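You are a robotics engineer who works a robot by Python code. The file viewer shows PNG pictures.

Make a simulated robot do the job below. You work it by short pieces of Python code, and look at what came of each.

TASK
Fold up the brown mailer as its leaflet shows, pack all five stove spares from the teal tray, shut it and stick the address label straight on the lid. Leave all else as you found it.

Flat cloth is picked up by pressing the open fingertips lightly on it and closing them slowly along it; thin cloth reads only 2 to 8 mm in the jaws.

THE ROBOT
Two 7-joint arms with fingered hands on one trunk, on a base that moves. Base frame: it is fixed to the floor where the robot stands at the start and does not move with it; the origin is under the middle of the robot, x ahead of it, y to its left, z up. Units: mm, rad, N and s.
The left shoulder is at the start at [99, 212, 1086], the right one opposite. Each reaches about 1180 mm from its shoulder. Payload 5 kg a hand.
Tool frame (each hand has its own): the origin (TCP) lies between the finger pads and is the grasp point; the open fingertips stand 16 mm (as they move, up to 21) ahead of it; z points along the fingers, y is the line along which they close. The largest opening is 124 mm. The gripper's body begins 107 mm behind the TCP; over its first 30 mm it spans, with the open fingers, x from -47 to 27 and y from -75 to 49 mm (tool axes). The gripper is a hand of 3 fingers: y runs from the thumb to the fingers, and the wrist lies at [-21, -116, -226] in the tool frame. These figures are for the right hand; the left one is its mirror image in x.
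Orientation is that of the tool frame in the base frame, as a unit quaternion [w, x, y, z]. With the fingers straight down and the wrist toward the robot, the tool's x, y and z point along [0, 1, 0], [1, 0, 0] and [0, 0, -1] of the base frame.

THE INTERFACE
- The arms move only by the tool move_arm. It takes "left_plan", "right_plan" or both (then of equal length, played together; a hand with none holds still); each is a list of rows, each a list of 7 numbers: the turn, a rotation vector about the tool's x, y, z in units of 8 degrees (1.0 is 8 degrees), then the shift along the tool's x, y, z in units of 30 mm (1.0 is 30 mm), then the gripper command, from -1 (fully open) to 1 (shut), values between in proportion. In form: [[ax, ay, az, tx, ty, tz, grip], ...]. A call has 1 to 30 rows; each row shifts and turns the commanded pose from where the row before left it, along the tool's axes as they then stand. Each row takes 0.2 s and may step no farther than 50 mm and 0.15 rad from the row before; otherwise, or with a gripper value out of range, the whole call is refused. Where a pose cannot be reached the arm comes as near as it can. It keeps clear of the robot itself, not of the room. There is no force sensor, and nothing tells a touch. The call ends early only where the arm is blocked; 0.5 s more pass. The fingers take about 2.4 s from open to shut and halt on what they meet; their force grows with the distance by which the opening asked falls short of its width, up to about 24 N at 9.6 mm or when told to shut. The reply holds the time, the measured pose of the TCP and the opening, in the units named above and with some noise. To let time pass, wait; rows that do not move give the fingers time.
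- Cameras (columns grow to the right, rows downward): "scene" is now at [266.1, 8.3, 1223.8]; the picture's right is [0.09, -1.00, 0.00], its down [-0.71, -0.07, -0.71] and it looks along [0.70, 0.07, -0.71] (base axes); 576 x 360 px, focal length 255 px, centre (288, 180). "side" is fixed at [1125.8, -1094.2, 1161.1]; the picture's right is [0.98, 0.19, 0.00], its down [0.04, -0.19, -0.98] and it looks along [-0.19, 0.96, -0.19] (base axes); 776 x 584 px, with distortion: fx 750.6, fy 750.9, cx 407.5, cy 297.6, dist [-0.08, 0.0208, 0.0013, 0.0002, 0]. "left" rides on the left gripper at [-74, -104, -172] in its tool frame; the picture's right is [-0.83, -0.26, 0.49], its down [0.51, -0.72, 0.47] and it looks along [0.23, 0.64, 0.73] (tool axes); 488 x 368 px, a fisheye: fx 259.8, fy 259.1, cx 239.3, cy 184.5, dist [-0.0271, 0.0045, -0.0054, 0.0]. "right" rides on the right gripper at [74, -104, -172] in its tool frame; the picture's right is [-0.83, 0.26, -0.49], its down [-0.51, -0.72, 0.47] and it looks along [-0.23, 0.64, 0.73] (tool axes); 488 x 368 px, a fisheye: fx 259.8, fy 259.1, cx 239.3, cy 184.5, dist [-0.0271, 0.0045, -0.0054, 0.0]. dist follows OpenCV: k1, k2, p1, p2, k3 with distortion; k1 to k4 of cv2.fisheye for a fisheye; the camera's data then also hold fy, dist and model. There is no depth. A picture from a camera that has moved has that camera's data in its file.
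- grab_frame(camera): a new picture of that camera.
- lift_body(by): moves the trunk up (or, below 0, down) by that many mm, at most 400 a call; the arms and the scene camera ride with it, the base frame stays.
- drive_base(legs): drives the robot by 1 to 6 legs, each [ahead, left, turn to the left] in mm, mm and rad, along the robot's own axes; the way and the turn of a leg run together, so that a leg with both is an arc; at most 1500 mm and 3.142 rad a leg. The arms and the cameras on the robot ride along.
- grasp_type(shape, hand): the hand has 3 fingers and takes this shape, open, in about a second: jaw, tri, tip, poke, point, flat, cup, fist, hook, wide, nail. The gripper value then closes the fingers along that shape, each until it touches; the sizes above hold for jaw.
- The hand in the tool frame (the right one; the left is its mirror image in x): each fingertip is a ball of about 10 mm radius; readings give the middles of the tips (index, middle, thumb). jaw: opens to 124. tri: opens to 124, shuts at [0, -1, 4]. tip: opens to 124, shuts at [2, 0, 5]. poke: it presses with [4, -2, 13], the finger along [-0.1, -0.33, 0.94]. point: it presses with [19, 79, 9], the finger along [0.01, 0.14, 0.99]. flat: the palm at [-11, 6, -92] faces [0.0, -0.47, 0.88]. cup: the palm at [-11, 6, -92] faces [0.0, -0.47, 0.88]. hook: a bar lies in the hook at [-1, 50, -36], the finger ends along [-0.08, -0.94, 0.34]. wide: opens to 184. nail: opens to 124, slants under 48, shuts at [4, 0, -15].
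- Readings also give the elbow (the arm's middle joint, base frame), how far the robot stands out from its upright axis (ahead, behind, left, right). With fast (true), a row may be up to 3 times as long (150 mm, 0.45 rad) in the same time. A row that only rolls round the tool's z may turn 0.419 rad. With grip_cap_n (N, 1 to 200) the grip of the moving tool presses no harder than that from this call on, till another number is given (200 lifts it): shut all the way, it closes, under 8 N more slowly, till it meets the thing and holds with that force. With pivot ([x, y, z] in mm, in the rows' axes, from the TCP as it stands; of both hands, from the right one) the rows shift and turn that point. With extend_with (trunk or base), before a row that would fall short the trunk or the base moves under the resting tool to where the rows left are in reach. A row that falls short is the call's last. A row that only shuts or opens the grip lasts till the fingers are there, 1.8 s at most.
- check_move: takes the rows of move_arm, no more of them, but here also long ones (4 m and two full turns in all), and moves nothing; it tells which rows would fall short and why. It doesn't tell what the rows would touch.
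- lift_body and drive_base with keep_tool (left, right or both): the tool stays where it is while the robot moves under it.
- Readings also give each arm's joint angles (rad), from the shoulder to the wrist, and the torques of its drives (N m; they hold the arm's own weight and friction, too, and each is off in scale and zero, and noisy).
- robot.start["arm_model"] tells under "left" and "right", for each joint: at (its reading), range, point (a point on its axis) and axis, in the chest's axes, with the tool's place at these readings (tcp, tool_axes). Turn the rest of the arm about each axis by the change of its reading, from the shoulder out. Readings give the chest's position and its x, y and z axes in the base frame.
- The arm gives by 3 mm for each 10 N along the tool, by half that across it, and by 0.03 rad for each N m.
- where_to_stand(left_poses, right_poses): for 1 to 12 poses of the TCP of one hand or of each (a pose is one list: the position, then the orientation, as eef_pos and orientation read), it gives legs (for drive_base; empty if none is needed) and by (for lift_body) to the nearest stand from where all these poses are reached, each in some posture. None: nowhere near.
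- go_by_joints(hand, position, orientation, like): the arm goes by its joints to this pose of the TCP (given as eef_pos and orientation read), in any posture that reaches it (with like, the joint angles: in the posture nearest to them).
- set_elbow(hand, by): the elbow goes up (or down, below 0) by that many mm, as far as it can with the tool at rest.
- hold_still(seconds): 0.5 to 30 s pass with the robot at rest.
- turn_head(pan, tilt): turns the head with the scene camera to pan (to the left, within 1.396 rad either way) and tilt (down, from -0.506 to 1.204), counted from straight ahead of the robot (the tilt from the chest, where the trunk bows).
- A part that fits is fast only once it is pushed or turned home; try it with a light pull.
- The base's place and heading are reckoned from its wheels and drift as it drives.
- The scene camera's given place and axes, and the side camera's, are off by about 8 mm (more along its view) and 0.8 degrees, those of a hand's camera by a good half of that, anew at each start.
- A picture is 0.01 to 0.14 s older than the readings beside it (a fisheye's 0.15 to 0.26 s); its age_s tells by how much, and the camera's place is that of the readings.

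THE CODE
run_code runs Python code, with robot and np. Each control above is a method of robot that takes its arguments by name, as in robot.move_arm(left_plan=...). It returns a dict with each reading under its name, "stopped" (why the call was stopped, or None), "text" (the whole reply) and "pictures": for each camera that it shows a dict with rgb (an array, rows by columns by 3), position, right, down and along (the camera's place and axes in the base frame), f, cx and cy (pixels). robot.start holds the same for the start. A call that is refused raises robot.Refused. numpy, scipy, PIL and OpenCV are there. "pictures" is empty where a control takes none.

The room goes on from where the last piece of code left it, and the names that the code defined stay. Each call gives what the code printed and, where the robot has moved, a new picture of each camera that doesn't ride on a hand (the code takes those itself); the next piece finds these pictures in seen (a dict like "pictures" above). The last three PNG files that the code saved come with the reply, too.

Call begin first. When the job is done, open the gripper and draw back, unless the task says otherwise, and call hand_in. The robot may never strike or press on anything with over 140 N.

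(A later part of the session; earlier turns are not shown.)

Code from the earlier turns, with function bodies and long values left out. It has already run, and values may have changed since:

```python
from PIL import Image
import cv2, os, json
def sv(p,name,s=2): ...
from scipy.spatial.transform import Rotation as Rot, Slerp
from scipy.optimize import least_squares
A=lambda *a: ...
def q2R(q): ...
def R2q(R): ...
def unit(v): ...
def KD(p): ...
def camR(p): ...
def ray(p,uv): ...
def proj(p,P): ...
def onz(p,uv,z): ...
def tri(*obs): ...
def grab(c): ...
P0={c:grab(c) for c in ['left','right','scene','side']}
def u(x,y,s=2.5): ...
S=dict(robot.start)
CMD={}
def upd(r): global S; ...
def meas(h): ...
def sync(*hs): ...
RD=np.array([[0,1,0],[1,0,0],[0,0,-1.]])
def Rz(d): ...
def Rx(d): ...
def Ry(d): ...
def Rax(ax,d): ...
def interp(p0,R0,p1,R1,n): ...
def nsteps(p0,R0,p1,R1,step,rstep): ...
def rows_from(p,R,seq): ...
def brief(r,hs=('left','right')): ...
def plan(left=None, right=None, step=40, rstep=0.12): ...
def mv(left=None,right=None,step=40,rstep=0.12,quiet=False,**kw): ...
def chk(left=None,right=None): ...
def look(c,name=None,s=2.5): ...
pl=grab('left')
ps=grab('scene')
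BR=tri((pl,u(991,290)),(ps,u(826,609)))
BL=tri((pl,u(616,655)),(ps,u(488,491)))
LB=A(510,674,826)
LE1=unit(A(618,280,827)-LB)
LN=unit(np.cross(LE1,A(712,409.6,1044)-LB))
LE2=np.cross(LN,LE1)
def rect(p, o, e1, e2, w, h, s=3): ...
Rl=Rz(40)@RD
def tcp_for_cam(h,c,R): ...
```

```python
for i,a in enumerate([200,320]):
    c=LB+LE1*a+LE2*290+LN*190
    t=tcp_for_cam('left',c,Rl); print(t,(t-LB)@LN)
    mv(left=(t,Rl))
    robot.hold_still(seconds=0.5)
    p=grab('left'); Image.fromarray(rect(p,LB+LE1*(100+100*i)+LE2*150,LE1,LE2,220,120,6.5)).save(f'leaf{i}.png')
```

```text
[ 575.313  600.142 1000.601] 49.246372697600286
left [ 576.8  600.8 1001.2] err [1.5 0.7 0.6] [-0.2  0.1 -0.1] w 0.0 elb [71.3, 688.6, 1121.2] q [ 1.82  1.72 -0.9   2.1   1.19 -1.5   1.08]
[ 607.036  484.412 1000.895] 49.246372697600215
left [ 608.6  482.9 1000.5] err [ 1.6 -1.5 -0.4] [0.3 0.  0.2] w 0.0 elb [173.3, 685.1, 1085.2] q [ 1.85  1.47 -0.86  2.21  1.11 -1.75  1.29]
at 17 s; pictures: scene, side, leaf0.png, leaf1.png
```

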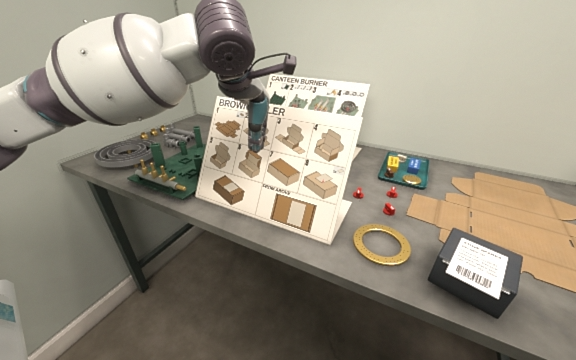

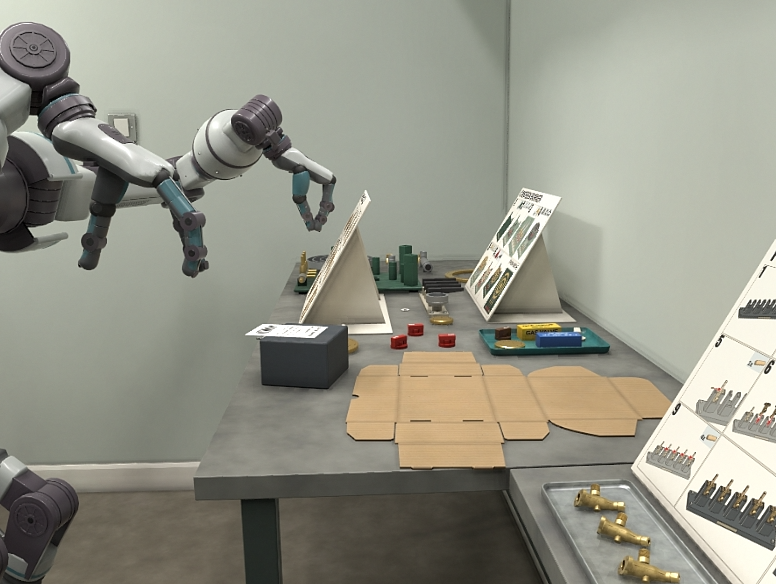

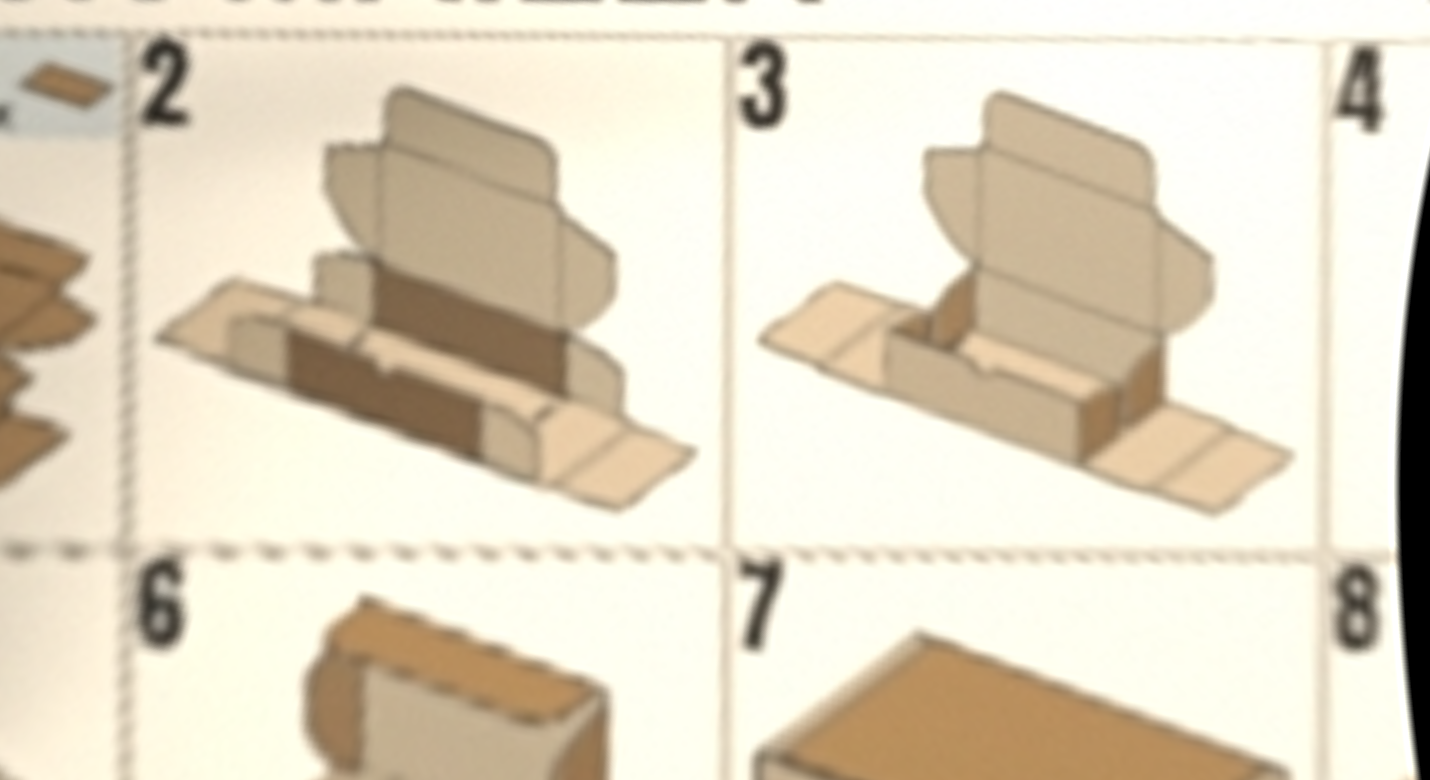

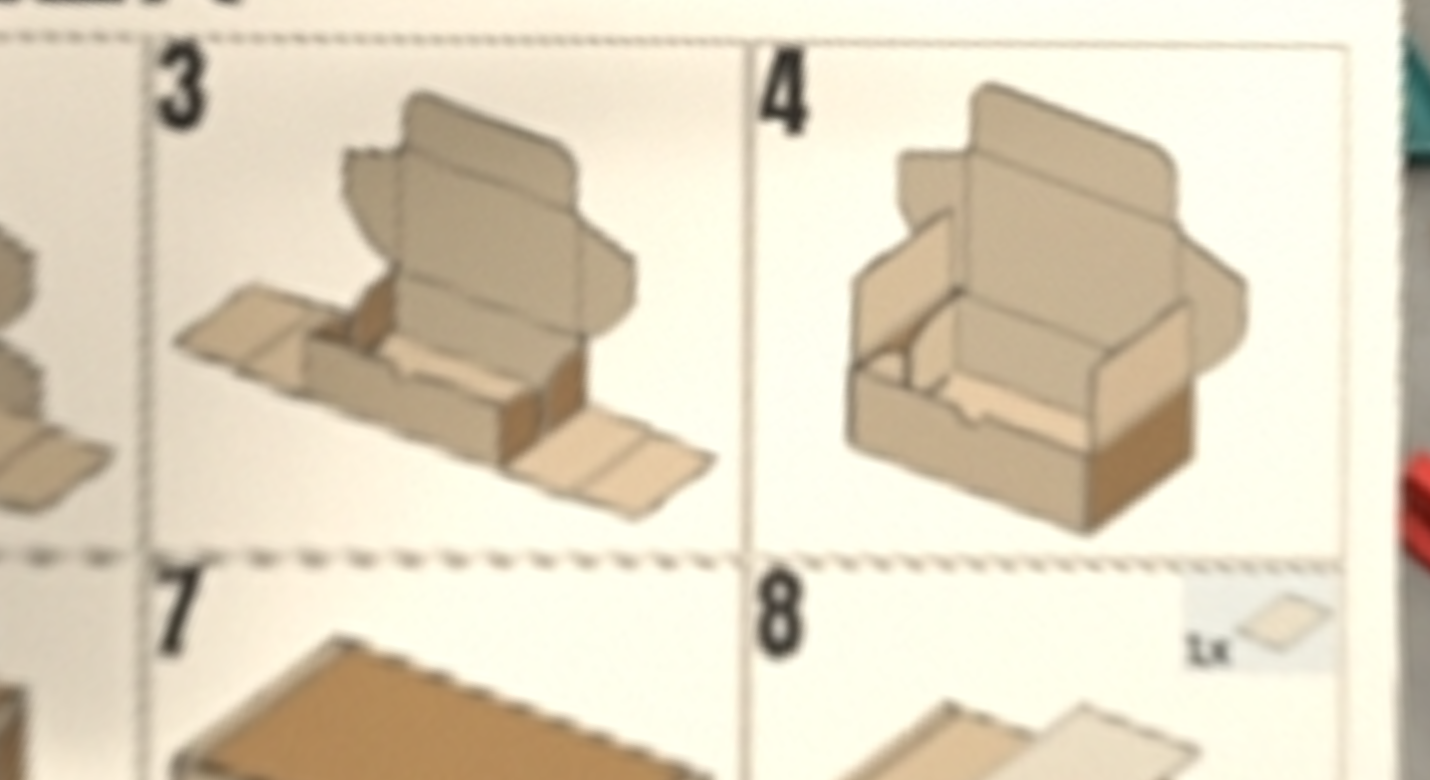

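```python
mv(left=[(A(540,440,1060),Rl),(A(520,260,1080),RD)],right=[(A(600,-280,1060),RD),(A(540,-260,1080),RD)])
r=upd(robot.lift_body(by=100)); print(r['text'])
sync()
```

```text
left [ 520.7  259.2 1081. ] err [ 0.7 -0.8  1. ] [ 0.2 -0.2 -0.2] w 0.0 elb [291.5, 650.4, 1091.4] q [ 2.06  1.21 -0.74  2.45  1.47 -1.81  1.11]
right [ 539.9 -260.3 1079.5] err [-0.1 -0.3 -0.5] [-0.2 -0.1  0.1] w 124.0 elb [304.9, -643.3, 1077.0] q [ 2.02  1.18 -0.71  2.42 -1.71  1.83 -2.05]
time: 21.4
left_eef_pos: [519.3, 260.0, 1178.0]
left_orientation: [0.002, 0.708, 0.706, -0.001]
left_gripper_width: 0.0
left_shape: jaw
left_fingertips: [[-3.8, 5.7, 5.7], [14.8, 1.7, 3.3], [1.5, -7.5, 2.8]]
left_joint angles: [1.806, 1.086, -0.518, 2.409, 1.41, -1.955, 1.068]
left_joint torques: [22.83, 5.53, 11.42, -6.04, -0.82, 0.55, 0.27]
left_elbow: [321.2, 626.3, 1136.9]
right_eef_pos: [540.0, -259.6, 1179.4]
right_orientation: [-0.001, 0.708, 0.707, 0.002]
right_gripper_width: 124.0
right_shape: jaw
right_fingertips: [[8.7, 71.6, 3.5], [-15.6, 71.7, 5.6], [1.5, -72.2, 2.0]]
right_joint angles: [1.84, 1.086, -0.583, 2.372, -1.759, 1.92, -2.087]
right_joint torques: [25.34, 5.13, 12.66, -7.35, -1.18, -0.15, 0.66]
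right_elbow: [323.6, -626.0, 1142.6]
trunk travel left (down, up): [-375.0, 188.0]
robot x, y, heading: [-1.6, 0.8, -0.003]
stands out: [635.0, 278.0, 719.0, 718.0]
chest position: [64.9, -0.3, 1189.8]
chest axes: [[0.8548, 0.0, -0.5189], [0.0, 1.0, 0.0001], [0.5189, -0.0001, 0.8548]]
head pan, tilt: [0.75, 0.55]
at 21 s; pictures: scene, side
```

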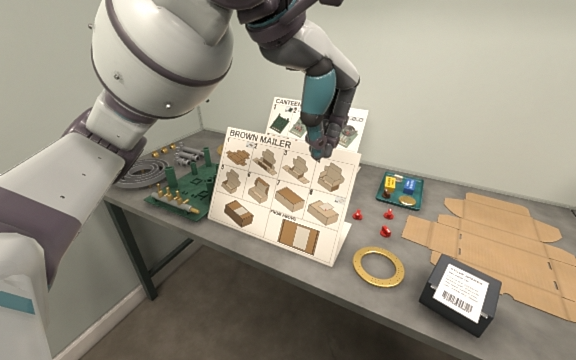

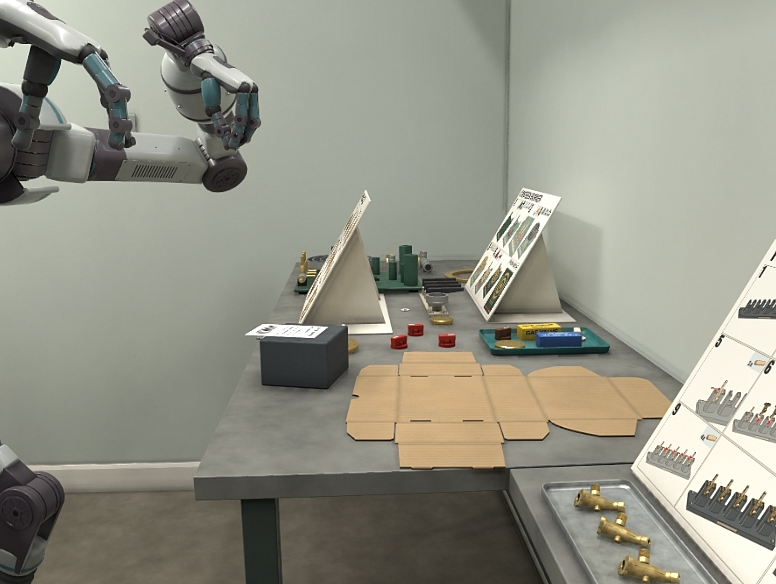

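```python
r=upd(robot.drive_base(legs=[[0,-190,0],[265,0,0],[0,0,0.213]])); print(r['stopped'],r['robot x, y, heading'],r['stands out'])
sync(); brief(r)
upd(robot.turn_head(pan=0,tilt=0.75))
p=look('scene');p=look('left');p=look('right')
```

```text
None [260.6, -192.0, 0.213] [635.0, 279.0, 720.0, 718.0]
left [ 715.3  172.2 1179.6] err [0. 0. 0.] [0. 0. 0.] w 0.0 elb [442.3, 490.2, 1139.2] q [ 1.81  1.09 -0.52  2.41  1.41 -1.96  1.07]
right [ 844.5 -332.7 1178.9] err [0. 0. 0.] [0. 0. 0.] w 124.0 elb [707.7, -736.5, 1143.2] q [ 1.84  1.09 -0.58  2.37 -1.76  1.92 -2.09]
at 28 s; pictures: scene, side, scene.png, left.png, right.png
```

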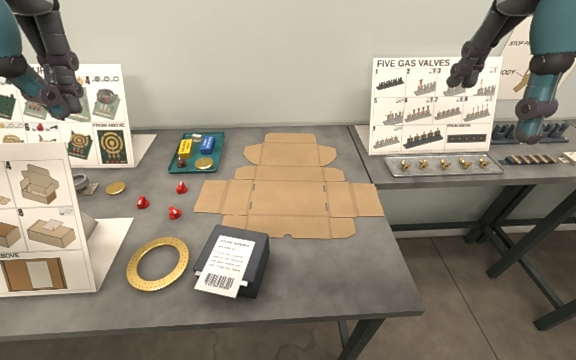

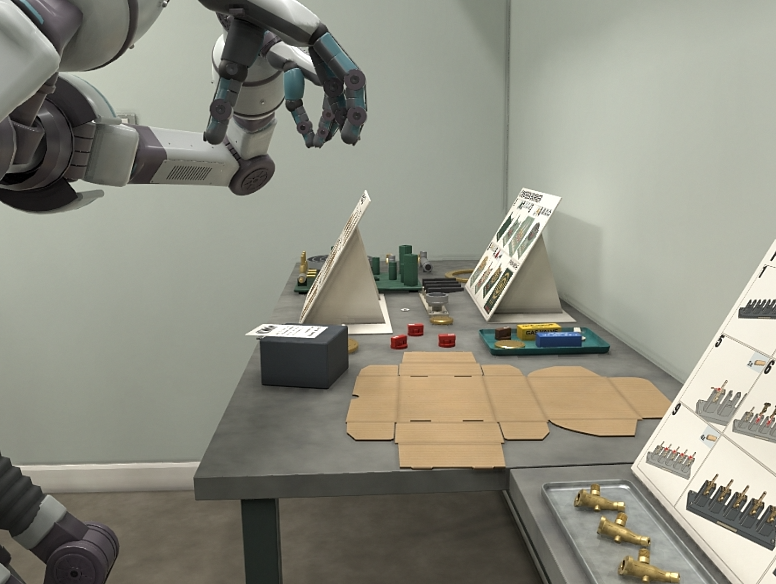

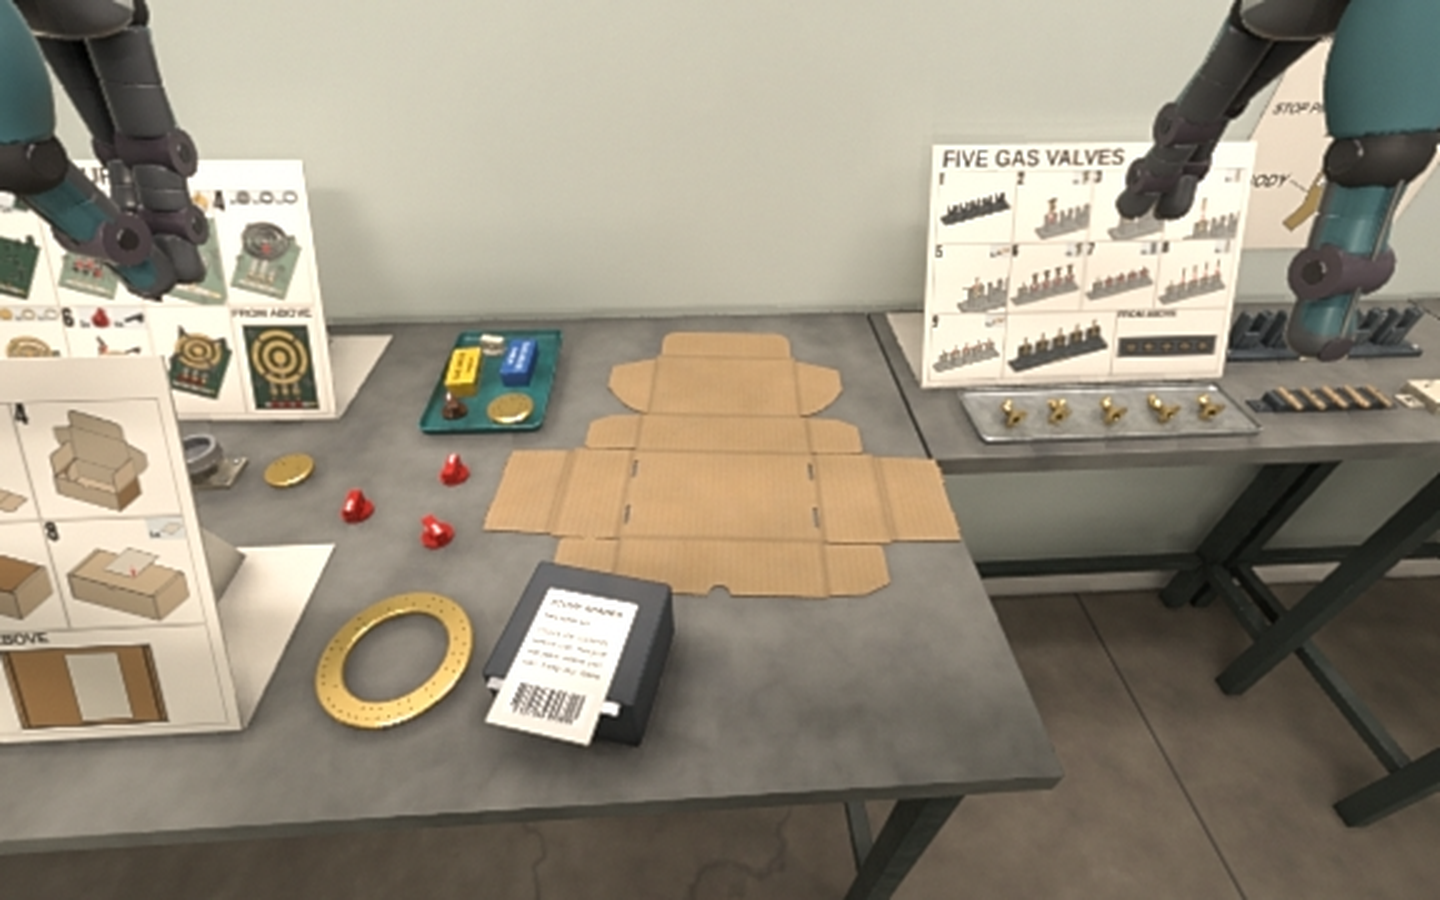

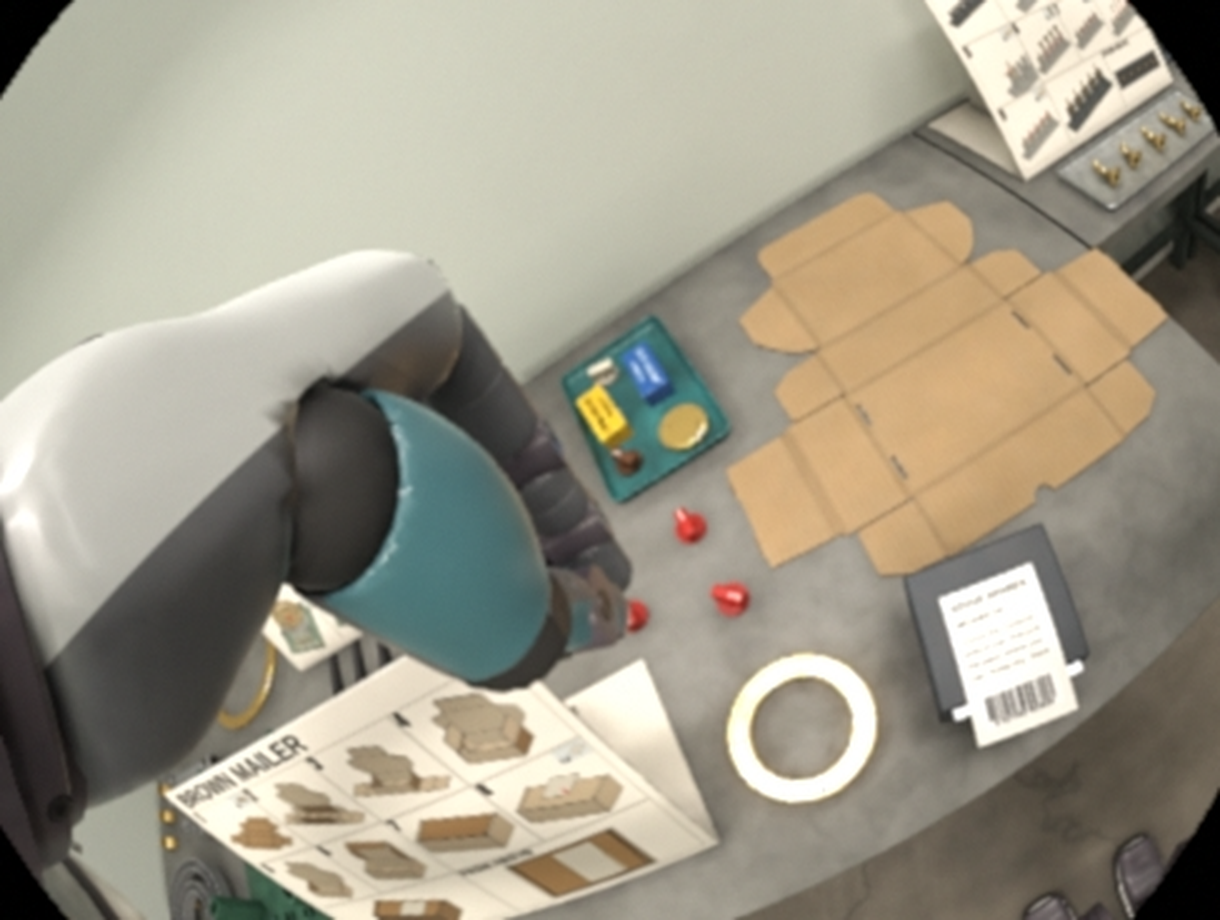

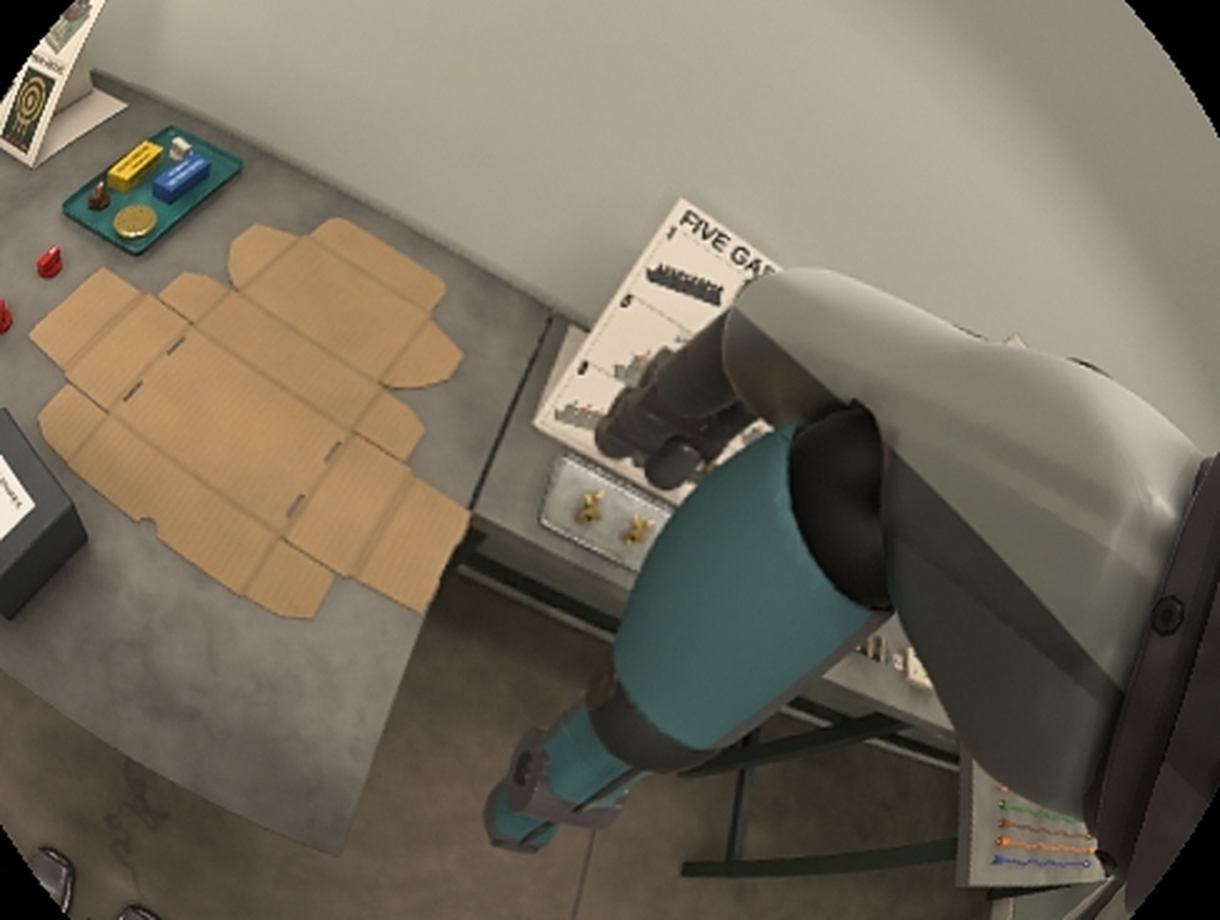

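```python
WO=A(260.6,-192.0,0); WR=Rot.from_euler('z',0.213).as_matrix()
def toW(p): return WR.T@(A(p)-WO)
def meas(h): return toW(S[h+'_eef_pos']), WR.T@q2R(S[h+'_orientation'])
CAL={c:np.zeros(6) for c in ['left','right','scene','side']}
def picW(p,c):
    q=dict(p); q['position']=toW(p['position'])
    for k in ('right','down','along'): q[k]=WR.T@A(p[k])
    q['cam']=c; q['raw']=(q['position'].copy(),camR(q)); return applycal(q)
def applycal(q,cal=None):
    x=(cal or CAL)[q['cam']]; q=dict(q); pos,Rc=q['raw']
    q['position']=pos+Rc.T@x[:3]
    R2=Rot.from_rotvec(x[3:6]).as_matrix()@Rc
    q['right'],q['down'],q['along']=R2
    return q
def grab(c):
    r=robot.grab_frame(camera=c); return picW(r['pictures'][c],c)
def brief(r,hs=('left','right')):
    for h in hs:
        p,R=meas(h); e=p-CMD[h][0]; er=np.degrees(Rot.from_matrix(R@CMD[h][1].T).as_rotvec())
        print(h,p.round(1),'err',e.round(1),er.round(1),'w',S[h+'_gripper_width'],'elb',toW(S[h+'_elbow']).round(0),'q',np.round(S[h+'_joint angles'],2))
    if r.get('stopped'): print('STOPPED',r['stopped'])
sync(); brief({})
def top(p,z,x0,x1,y0,y1,s=2,grid=0):
    # top view: up = +x, right = -y
    im=rect(p,A(x0,y1,z),A(0,-1,0),A(1,0,0),y1-y0,x1-x0,s)
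    if grid:
        im=im.copy()
        for x in np.arange(np.ceil(x0/grid)*grid,x1,grid):
            r=int(round((x1-x)*s)); cv2.line(im,(0,r),(12,r),(255,0,0),1); cv2.putText(im,str(int(x)),(14,r+4),0,0.4,(255,0,0),1)
            for y in np.arange(np.ceil(y0/grid)*grid,y1,grid): cv2.circle(im,(int(round((y1-y)*s)),r),1,(255,0,0),-1)
        for y in np.arange(np.ceil(y0/grid)*grid,y1,grid):
            c=int(round((y1-y)*s)); cv2.line(im,(c,0),(c,12),(255,0,0),1); cv2.putText(im,str(int(y)),(c-14,24),0,0.4,(255,0,0),1)
    return im
V=[grab(c) for c in ['left','right','scene','side']]
def save(im,n): Image.fromarray(im).save(n+'.png')
save(np.vstack([np.hstack([top(V[i],814,400,1100,-330,420,1,50) for i in j]) for j in ((0,1),(2,3))]),'tops')
```

```text
left [ 521.4  259.4 1179.7] err [0. 0. 0.] [0. 0. 0.] w 0.0 elb [ 322.  628. 1139.] q [ 1.81  1.09 -0.52  2.41  1.41 -1.96  1.07]
right [ 541.  -261.4 1178.8] err [0. 0. 0.] [0. 0. 0.] w 124.0 elb [ 322. -627. 1143.] q [ 1.84  1.09 -0.58  2.37 -1.76  1.92 -2.09]
at 28 s; pictures: tops.png
```

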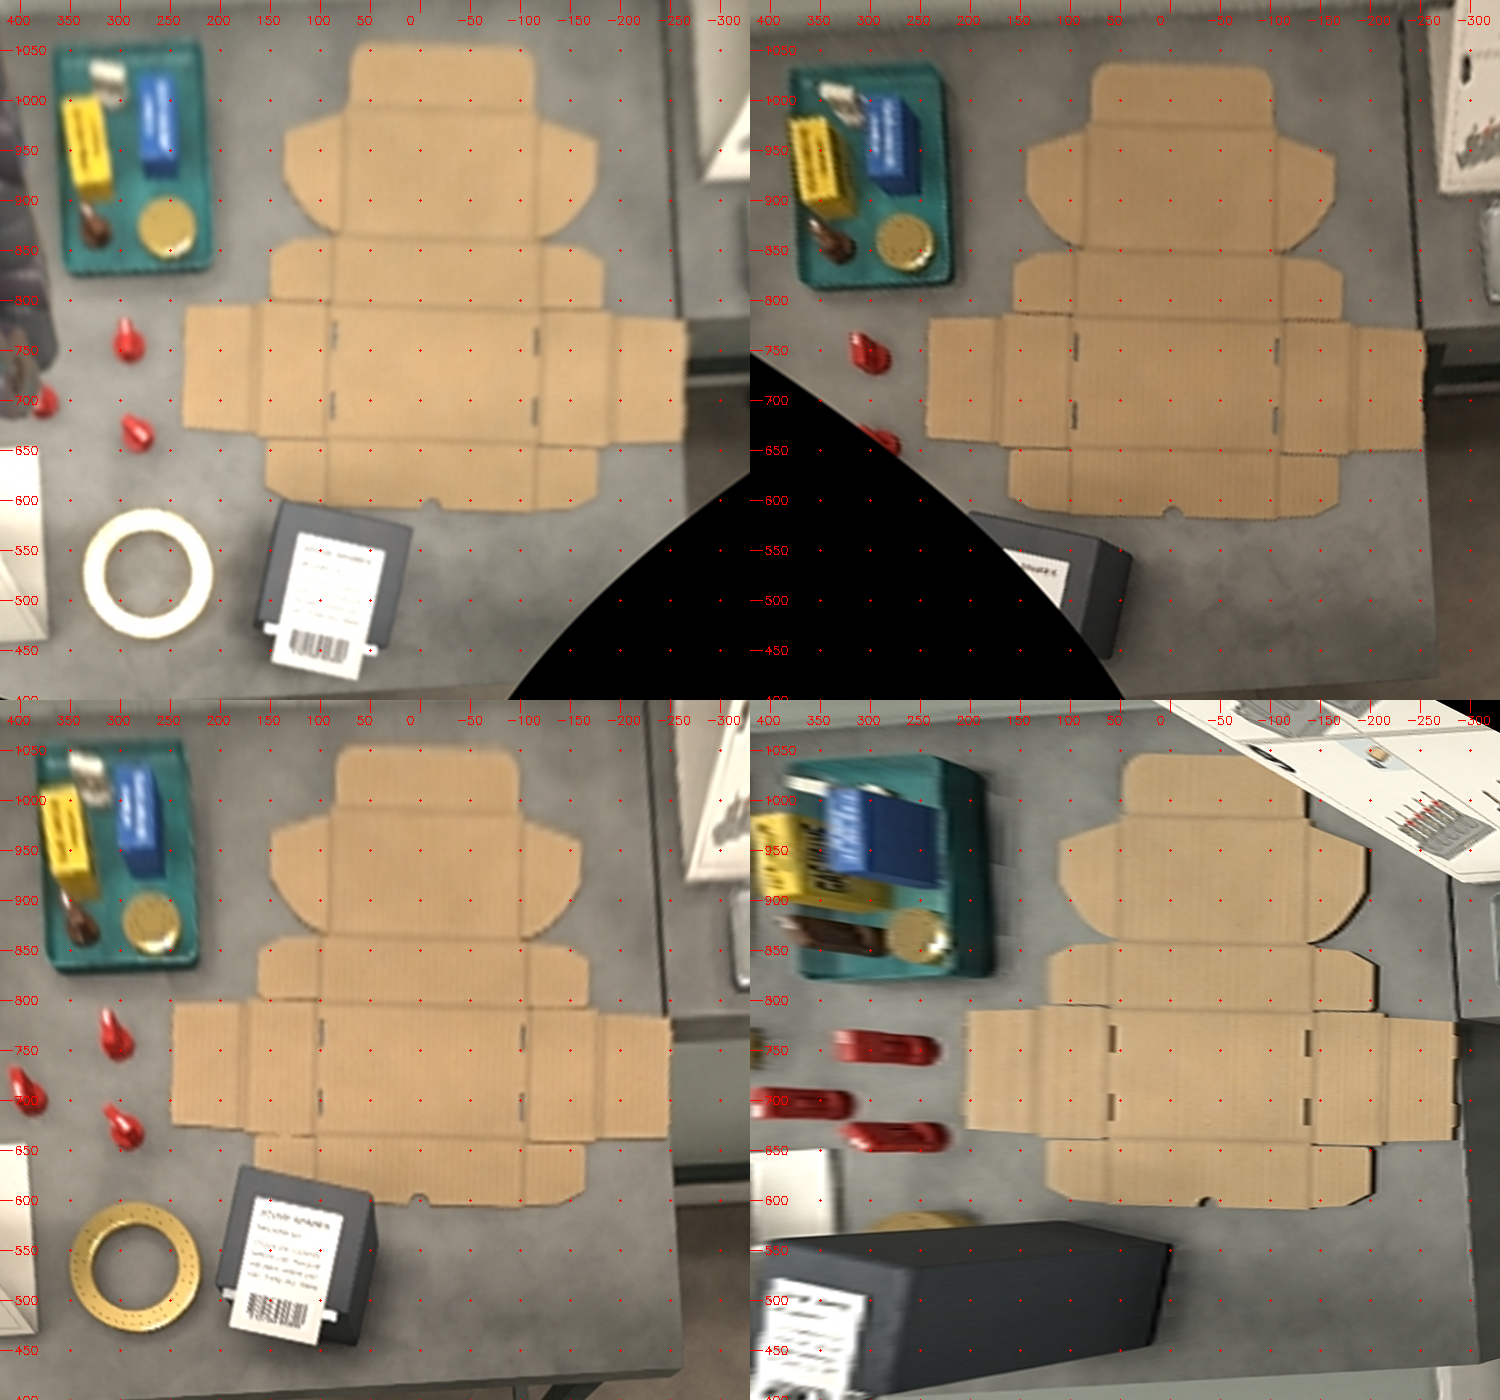

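```python
mv(right=(None,None,1),quiet=True)
ims=[]
for p,R in [(A(660,-200,1020),RD),(A(720,-150,930),RD),(A(620,-150,980),Rz(-25)@RD),(A(760,-150,960),Rz(30)@RD),(A(690,-120,1020),Ry(20)@RD),(A(680,-40,1000),Rx(-20)@Rz(-15)@RD)]:
    r=mv(right=(p,R))
    upd(robot.hold_still(seconds=0.6))
    V.append(grab('right')); ims.append(V[-1]['rgb'])
    if r['stopped']: break
mv(right=(A(560,-280,1100),RD))
save(np.vstack([np.hstack(ims[:3]),np.hstack(ims[3:])]),'views')
```

```text
right [ 660.3 -198.8 1019.5] err [ 0.3  1.2 -0.5] [ 0.2 -0.   0. ] w 0.0 elb [ 361. -591. 1086.] q [ 1.71  0.97 -0.94  2.24 -2.17  1.66 -2.08]
right [ 720.3 -148.8  930.2] err [0.3 1.2 0.2] [0.1 0.1 0. ] w 0.0 elb [ 397. -545. 1040.] q [ 1.63  0.83 -1.05  2.09 -2.36  1.56 -2.07]
right [ 618.6 -147.5  981.1] err [-1.4  2.5  1.1] [-0.  -0.3 -0. ] w 0.0 elb [ 422. -540. 1100.] q [ 1.84  0.83 -1.21  2.33 -2.26  1.96 -1.46]
right [ 759.5 -148.4  961. ] err [-0.5  1.6  1. ] [ 0.1 -0.1 -0.2] w 0.0 elb [ 400. -569. 1118.] q [ 1.9   0.91 -1.27  1.92 -1.96  1.15 -2.64]
right [ 689.1 -119.  1021.1] err [-0.9  1.   1.1] [ 0.1  0.1 -0.4] w 0.0 elb [ 453. -517. 1164.] q [ 2.05  0.76 -1.28  1.92 -1.8   1.69 -2.03]
right [ 681.6  -40.2 1001.1] err [ 1.6 -0.2  1.1] [ 0.2 -0.2  0.1] w 0.0 elb [ 525. -393. 1253.] q [ 2.31  0.46 -1.7   2.04 -2.11  1.9  -1.51]
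right [ 560.5 -277.5 1099.9] err [ 0.5  2.5 -0.1] [-0.1  0.2 -0.3] w 0.0 elb [ 217. -669. 1240.] q [ 2.56  1.33 -1.62  2.41 -1.79  1.44 -2.05]
at 48 s; pictures: scene, side, views.png
```

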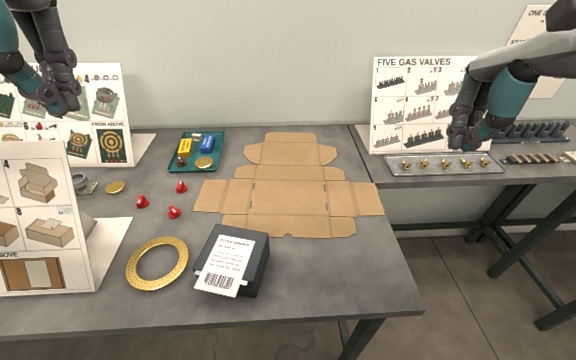

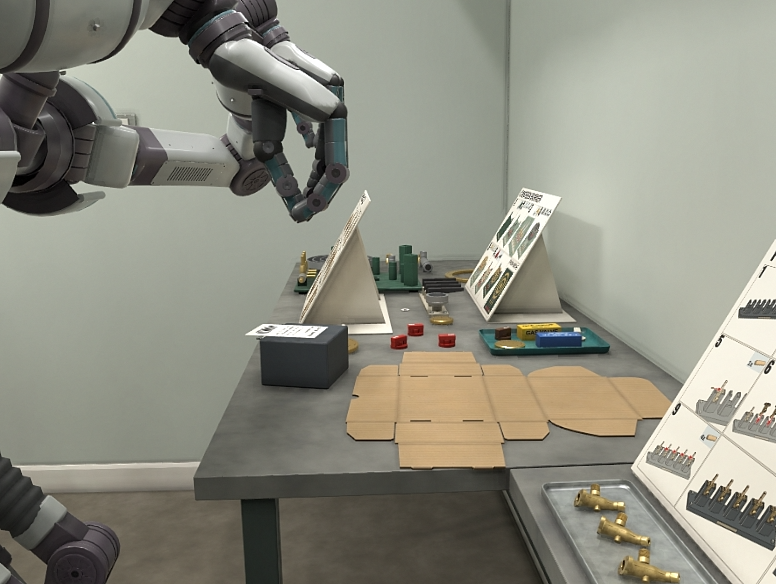

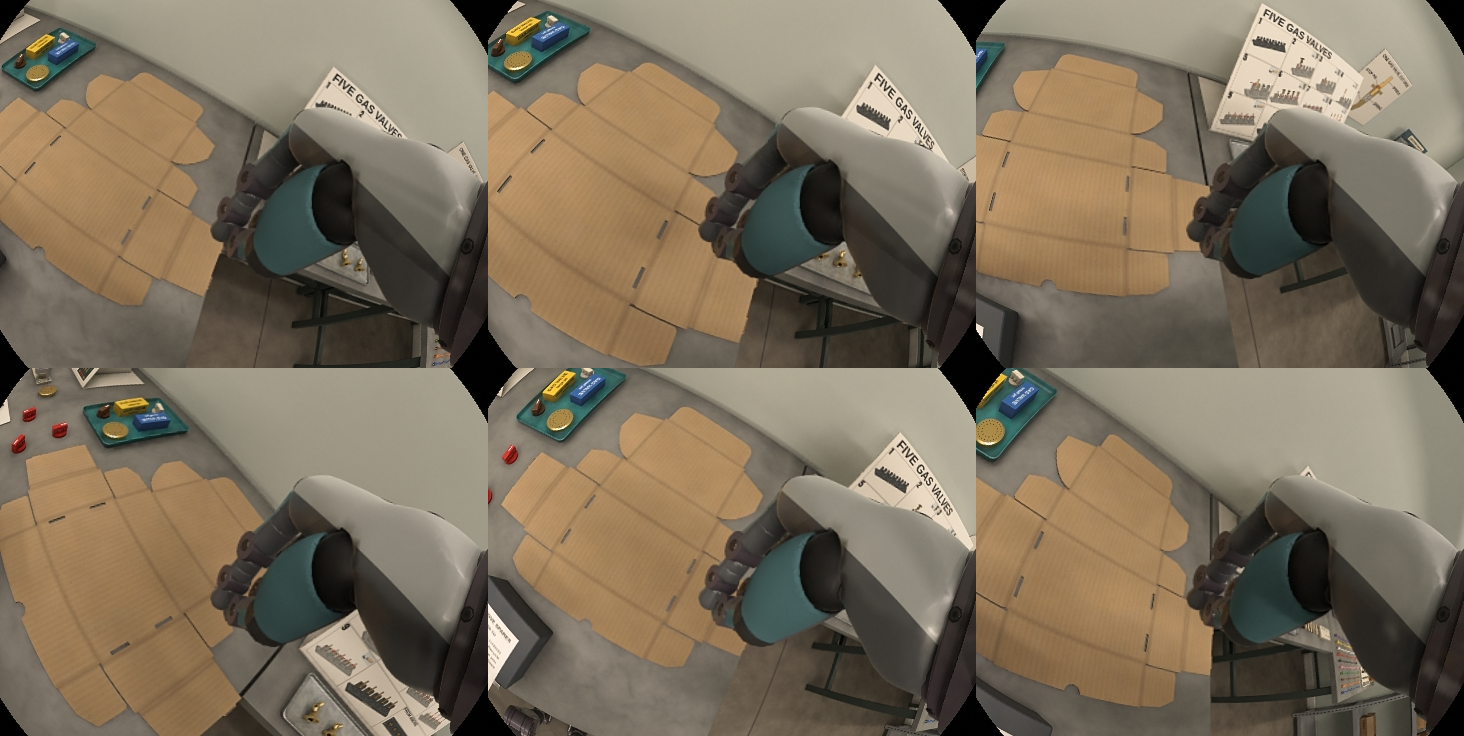

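```python
ims=[]
for p,R in [(A(640,180,1100),RD),(A(720,130,940),RD),(A(640,140,990),Rz(20)@RD),(A(760,140,960),Rz(-30)@RD),(A(690,110,1020),Ry(20)@RD),(A(680,40,1000),Rx(20)@Rz(15)@RD)]:
    r=mv(left=(p,R))
    upd(robot.hold_still(seconds=0.6))
    V.append(grab('left')); ims.append(V[-1]['rgb'])
    if r['stopped']: break
mv(left=(A(540,260,1120),RD))
save(np.vstack([np.hstack(ims[:3]),np.hstack(ims[3:])]),'views')
for pan,tilt in [(0.4,0.6),(-0.4,0.6),(0,0.45),(0,1.0),(0,0.75)]:
    upd(robot.turn_head(pan=pan,tilt=tilt)); upd(robot.hold_still(seconds=0.5)); V.append(grab('scene'))
print(len(V))
```

```text
left [ 641.6  179.1 1100.3] err [ 1.6 -0.9  0.3] [ 0.1  0.1 -0.3] w 0.0 elb [ 394.  574. 1132.] q [ 1.92  0.93 -0.94  2.24  1.14 -1.78  1.1 ]
left [720.8 129.7 939.8] err [ 0.8 -0.3 -0.2] [-0.   0.  -0.2] w 0.0 elb [ 415.  536. 1057.] q [ 1.72  0.82 -1.12  2.09  0.82 -1.56  1.11]
left [640.  139.8 990.8] err [ 0.  -0.2  0.8] [-0.4 -0.4  0.2] w 0.0 elb [ 424.  534. 1087.] q [ 1.81  0.81 -1.13  2.29  0.86 -1.92  1.55]
left [759.1 139.5 961. ] err [-0.9 -0.5  1. ] [0.1 0.  0.1] w 0.0 elb [ 402.  559. 1085.] q [ 1.78  0.87 -1.12  1.92  1.14 -1.24  0.48]
left [ 690.6  109.7 1020.6] err [ 0.6 -0.3  0.6] [ 0.1 -0.1  0.1] w 0.0 elb [ 464.  502. 1126.] q [ 1.94  0.72 -1.14  1.92  1.27 -1.78  1.09]
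left [ 680.8   39.4 1001.6] err [ 0.8 -0.6  1.6] [-0.2 -0.3  0.2] w 0.0 elb [ 523.  395. 1244.] q [ 2.28  0.47 -1.67  2.04  1.01 -1.93  1.62]
left [ 539.   260.6 1120.7] err [-1.   0.6  0.7] [-0.3 -0.1 -0.2] w 0.0 elb [ 226.  665. 1241.] q [ 2.52  1.32 -1.5   2.44  1.4  -1.51  1.12]
21
at 73 s; pictures: scene, side, views.png
```

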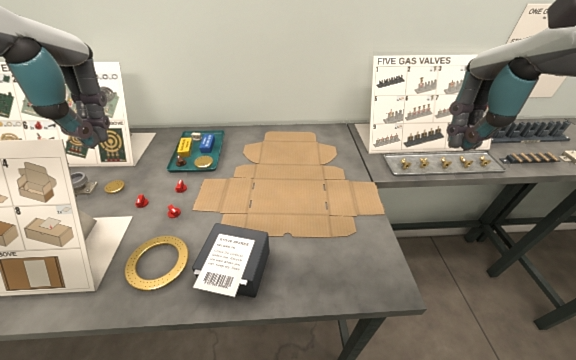

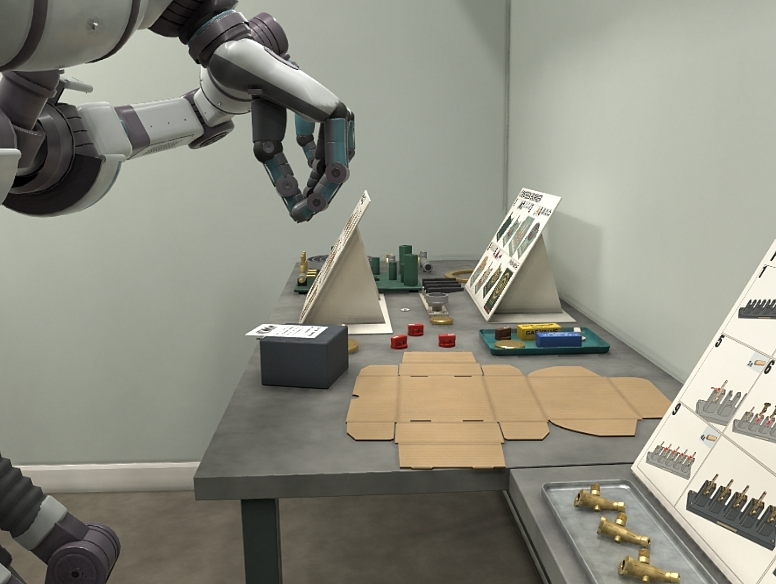

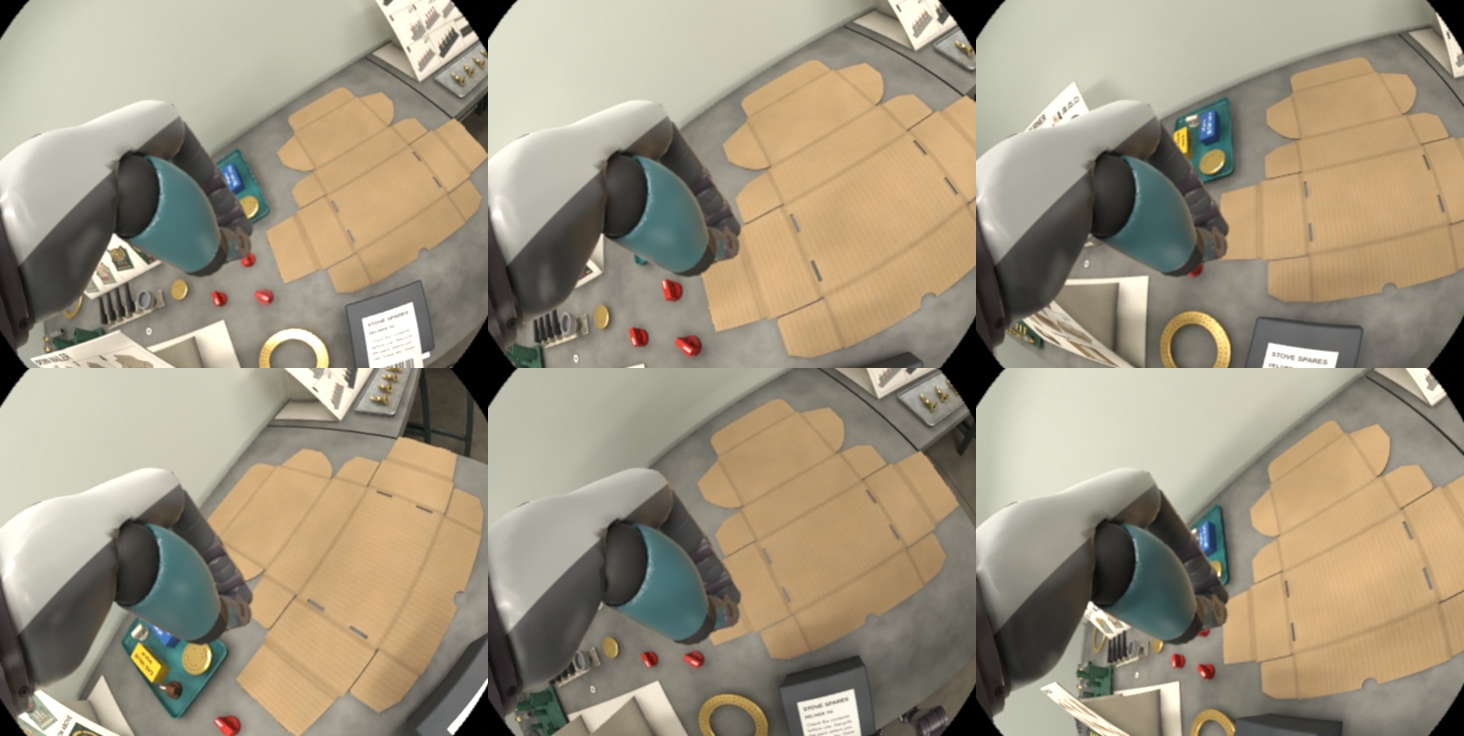

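```python
def feat(p,z,s=2):
    im=top(p,z,520,1120,-330,320,s).astype(np.float32)
    f=(im[...,0]-im[...,2])/(im[...,0]+im[...,2]+20)
    return f,(im.sum(2)>15)
def match(views,z,pts,ref,rad,half=16,s=2):
    F0,_=feat(ref,z); obs=[]
    px=lambda x,y:(int(round((320-y)*s)),int(round((1120-x)*s)))
    for vi,v in enumerate(views):
        F,M=feat(v,z)
        for k,(x,y) in enumerate(pts):
            c,r=px(x,y); h=half*s; R=int(rad*s*(2.2 if v['cam']=='side' and rad>10 else 1))
            T=F0[r-h:r+h+1,c-h:c+h+1]
            r0=max(0,r-h-R); c0=max(0,c-h-R)
            I=F[r0:r+h+R+1,c0:c+h+R+1]
            m=cv2.matchTemplate(I,T,cv2.TM_CCOEFF_NORMED); j,i=np.unravel_index(m.argmax(),m.shape)
            if m[j,i]<0.8 or min(i,j)==0 or j==m.shape[0]-1 or i==m.shape[1]-1: continue
            if not M[r0+j:r0+j+2*h,c0+i:c0+i+2*h].all(): continue
            dj=0.5*(m[j-1,i]-m[j+1,i])/(m[j-1,i]-2*m[j,i]+m[j+1,i]); di=0.5*(m[j,i-1]-m[j,i+1])/(m[j,i-1]-2*m[j,i]+m[j,i+1])
            X=A(1120-(r0+j+dj+h)/s,320-(c0+i+di+h)/s,z)
            obs.append((vi,k,proj(v,X)[0]))
    return obs
pts=[(752,94),(684,96),(749,-106),(680,-105),(590,-2),(1033,72),(1030,-95),(952,143),(943,-163),(850,110),(848,-125),(782,240),(662,242),(770,-252),(785,160),(781,-175),(652,163),(646,-170),(590,-160),(595,152),(970,80),(966,-105),(835,152),(828,-168)]
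cams=['left','right','scene','side']
def solve(obs,z0):
    x0=np.r_[np.concatenate([CAL[c] for c in cams]),z0,np.array(pts,float).ravel(),np.zeros(6*len(V))]
    byv={}
    for vi,k,uv in obs: byv.setdefault(vi,[]).append((k,uv))
    n=25+2*len(pts)
    def res(x):
        X=np.c_[x[25:n].reshape(-1,2),np.full(len(pts),x[24])]; out=[]
        for vi,l in byv.items():
            ci=cams.index(V[vi]['cam'])
            v=applycal(V[vi],{V[vi]['cam']:x[6*ci:6*ci+6]+x[n+6*vi:n+6*vi+6]})
            out.append(((proj(v,X[[k for k,_ in l]])-np.array([uv for _,uv in l]))/0.5).ravel())
        pr=np.r_[[3]*3,[.006]*3,[3]*3,[.006]*3,[6]*3,[.012]*3,[15]*3,[.02]*3]
        return np.r_[np.concatenate(out),x[:24]/pr,x[n:]/np.tile([.6,.6,.6,.002,.002,.002],len(V))]
    r=least_squares(res,x0,loss='soft_l1',x_scale='jac',max_nfev=30)
    for i,c in enumerate(cams): CAL[c]=r.x[6*i:6*i+6]
    rr=res(r.x)[:2*len(obs)]*0.5
    print('n',len(obs),'med px',np.median(abs(rr)),'z',r.x[24]); print(CAL)
    return r.x[24],[tuple(p) for p in r.x[25:n].reshape(-1,2)]
obs=match(V,814,pts,V[1],22); ZB,pts=solve(obs,814)
V=[applycal(v) for v in V]
obs=match(V,ZB,pts,V[1],6); ZB,pts=solve(obs,ZB)
V=[applycal(v) for v in V]
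print(np.bincount([o[0] for o in obs]))
save(np.vstack([np.hstack([top(V[i],ZB,400,1100,-330,420,1,50) for i in j]) for j in ((0,1),(2,3))]),'tops')
```

```text
n 405 med px 0.1226140528180224 z 798.3906625326439
{'left': array([-1.344,  2.933,  9.505,  0.007, -0.006,  0.   ]), 'right': array([ 2.597,  1.324,  6.195,  0.001, -0.013,  0.001]), 'scene': array([ 5.868,  9.057,  0.284,  0.002, -0.009,  0.002]), 'side': array([  1.409,  -4.756, -10.039,   0.008,  -0.001,  -0.003])}
n 404 med px 0.1082130470299063 z 798.5551588428176
{'left': array([-1.504,  3.486,  9.58 ,  0.005, -0.006,  0.001]), 'right': array([ 2.361,  1.485,  5.816,  0.001, -0.013,  0.001]), 'scene': array([ 5.842,  9.24 ,  0.166,  0.002, -0.009,  0.002]), 'side': array([  1.482,  -4.869, -10.75 ,   0.007,  -0.001,  -0.004])}
[21 24 21 16 18 14 17 16 20 16 21 18 20 17 21 18 21 21 21 21 22]
at 73 s; pictures: tops.png
```

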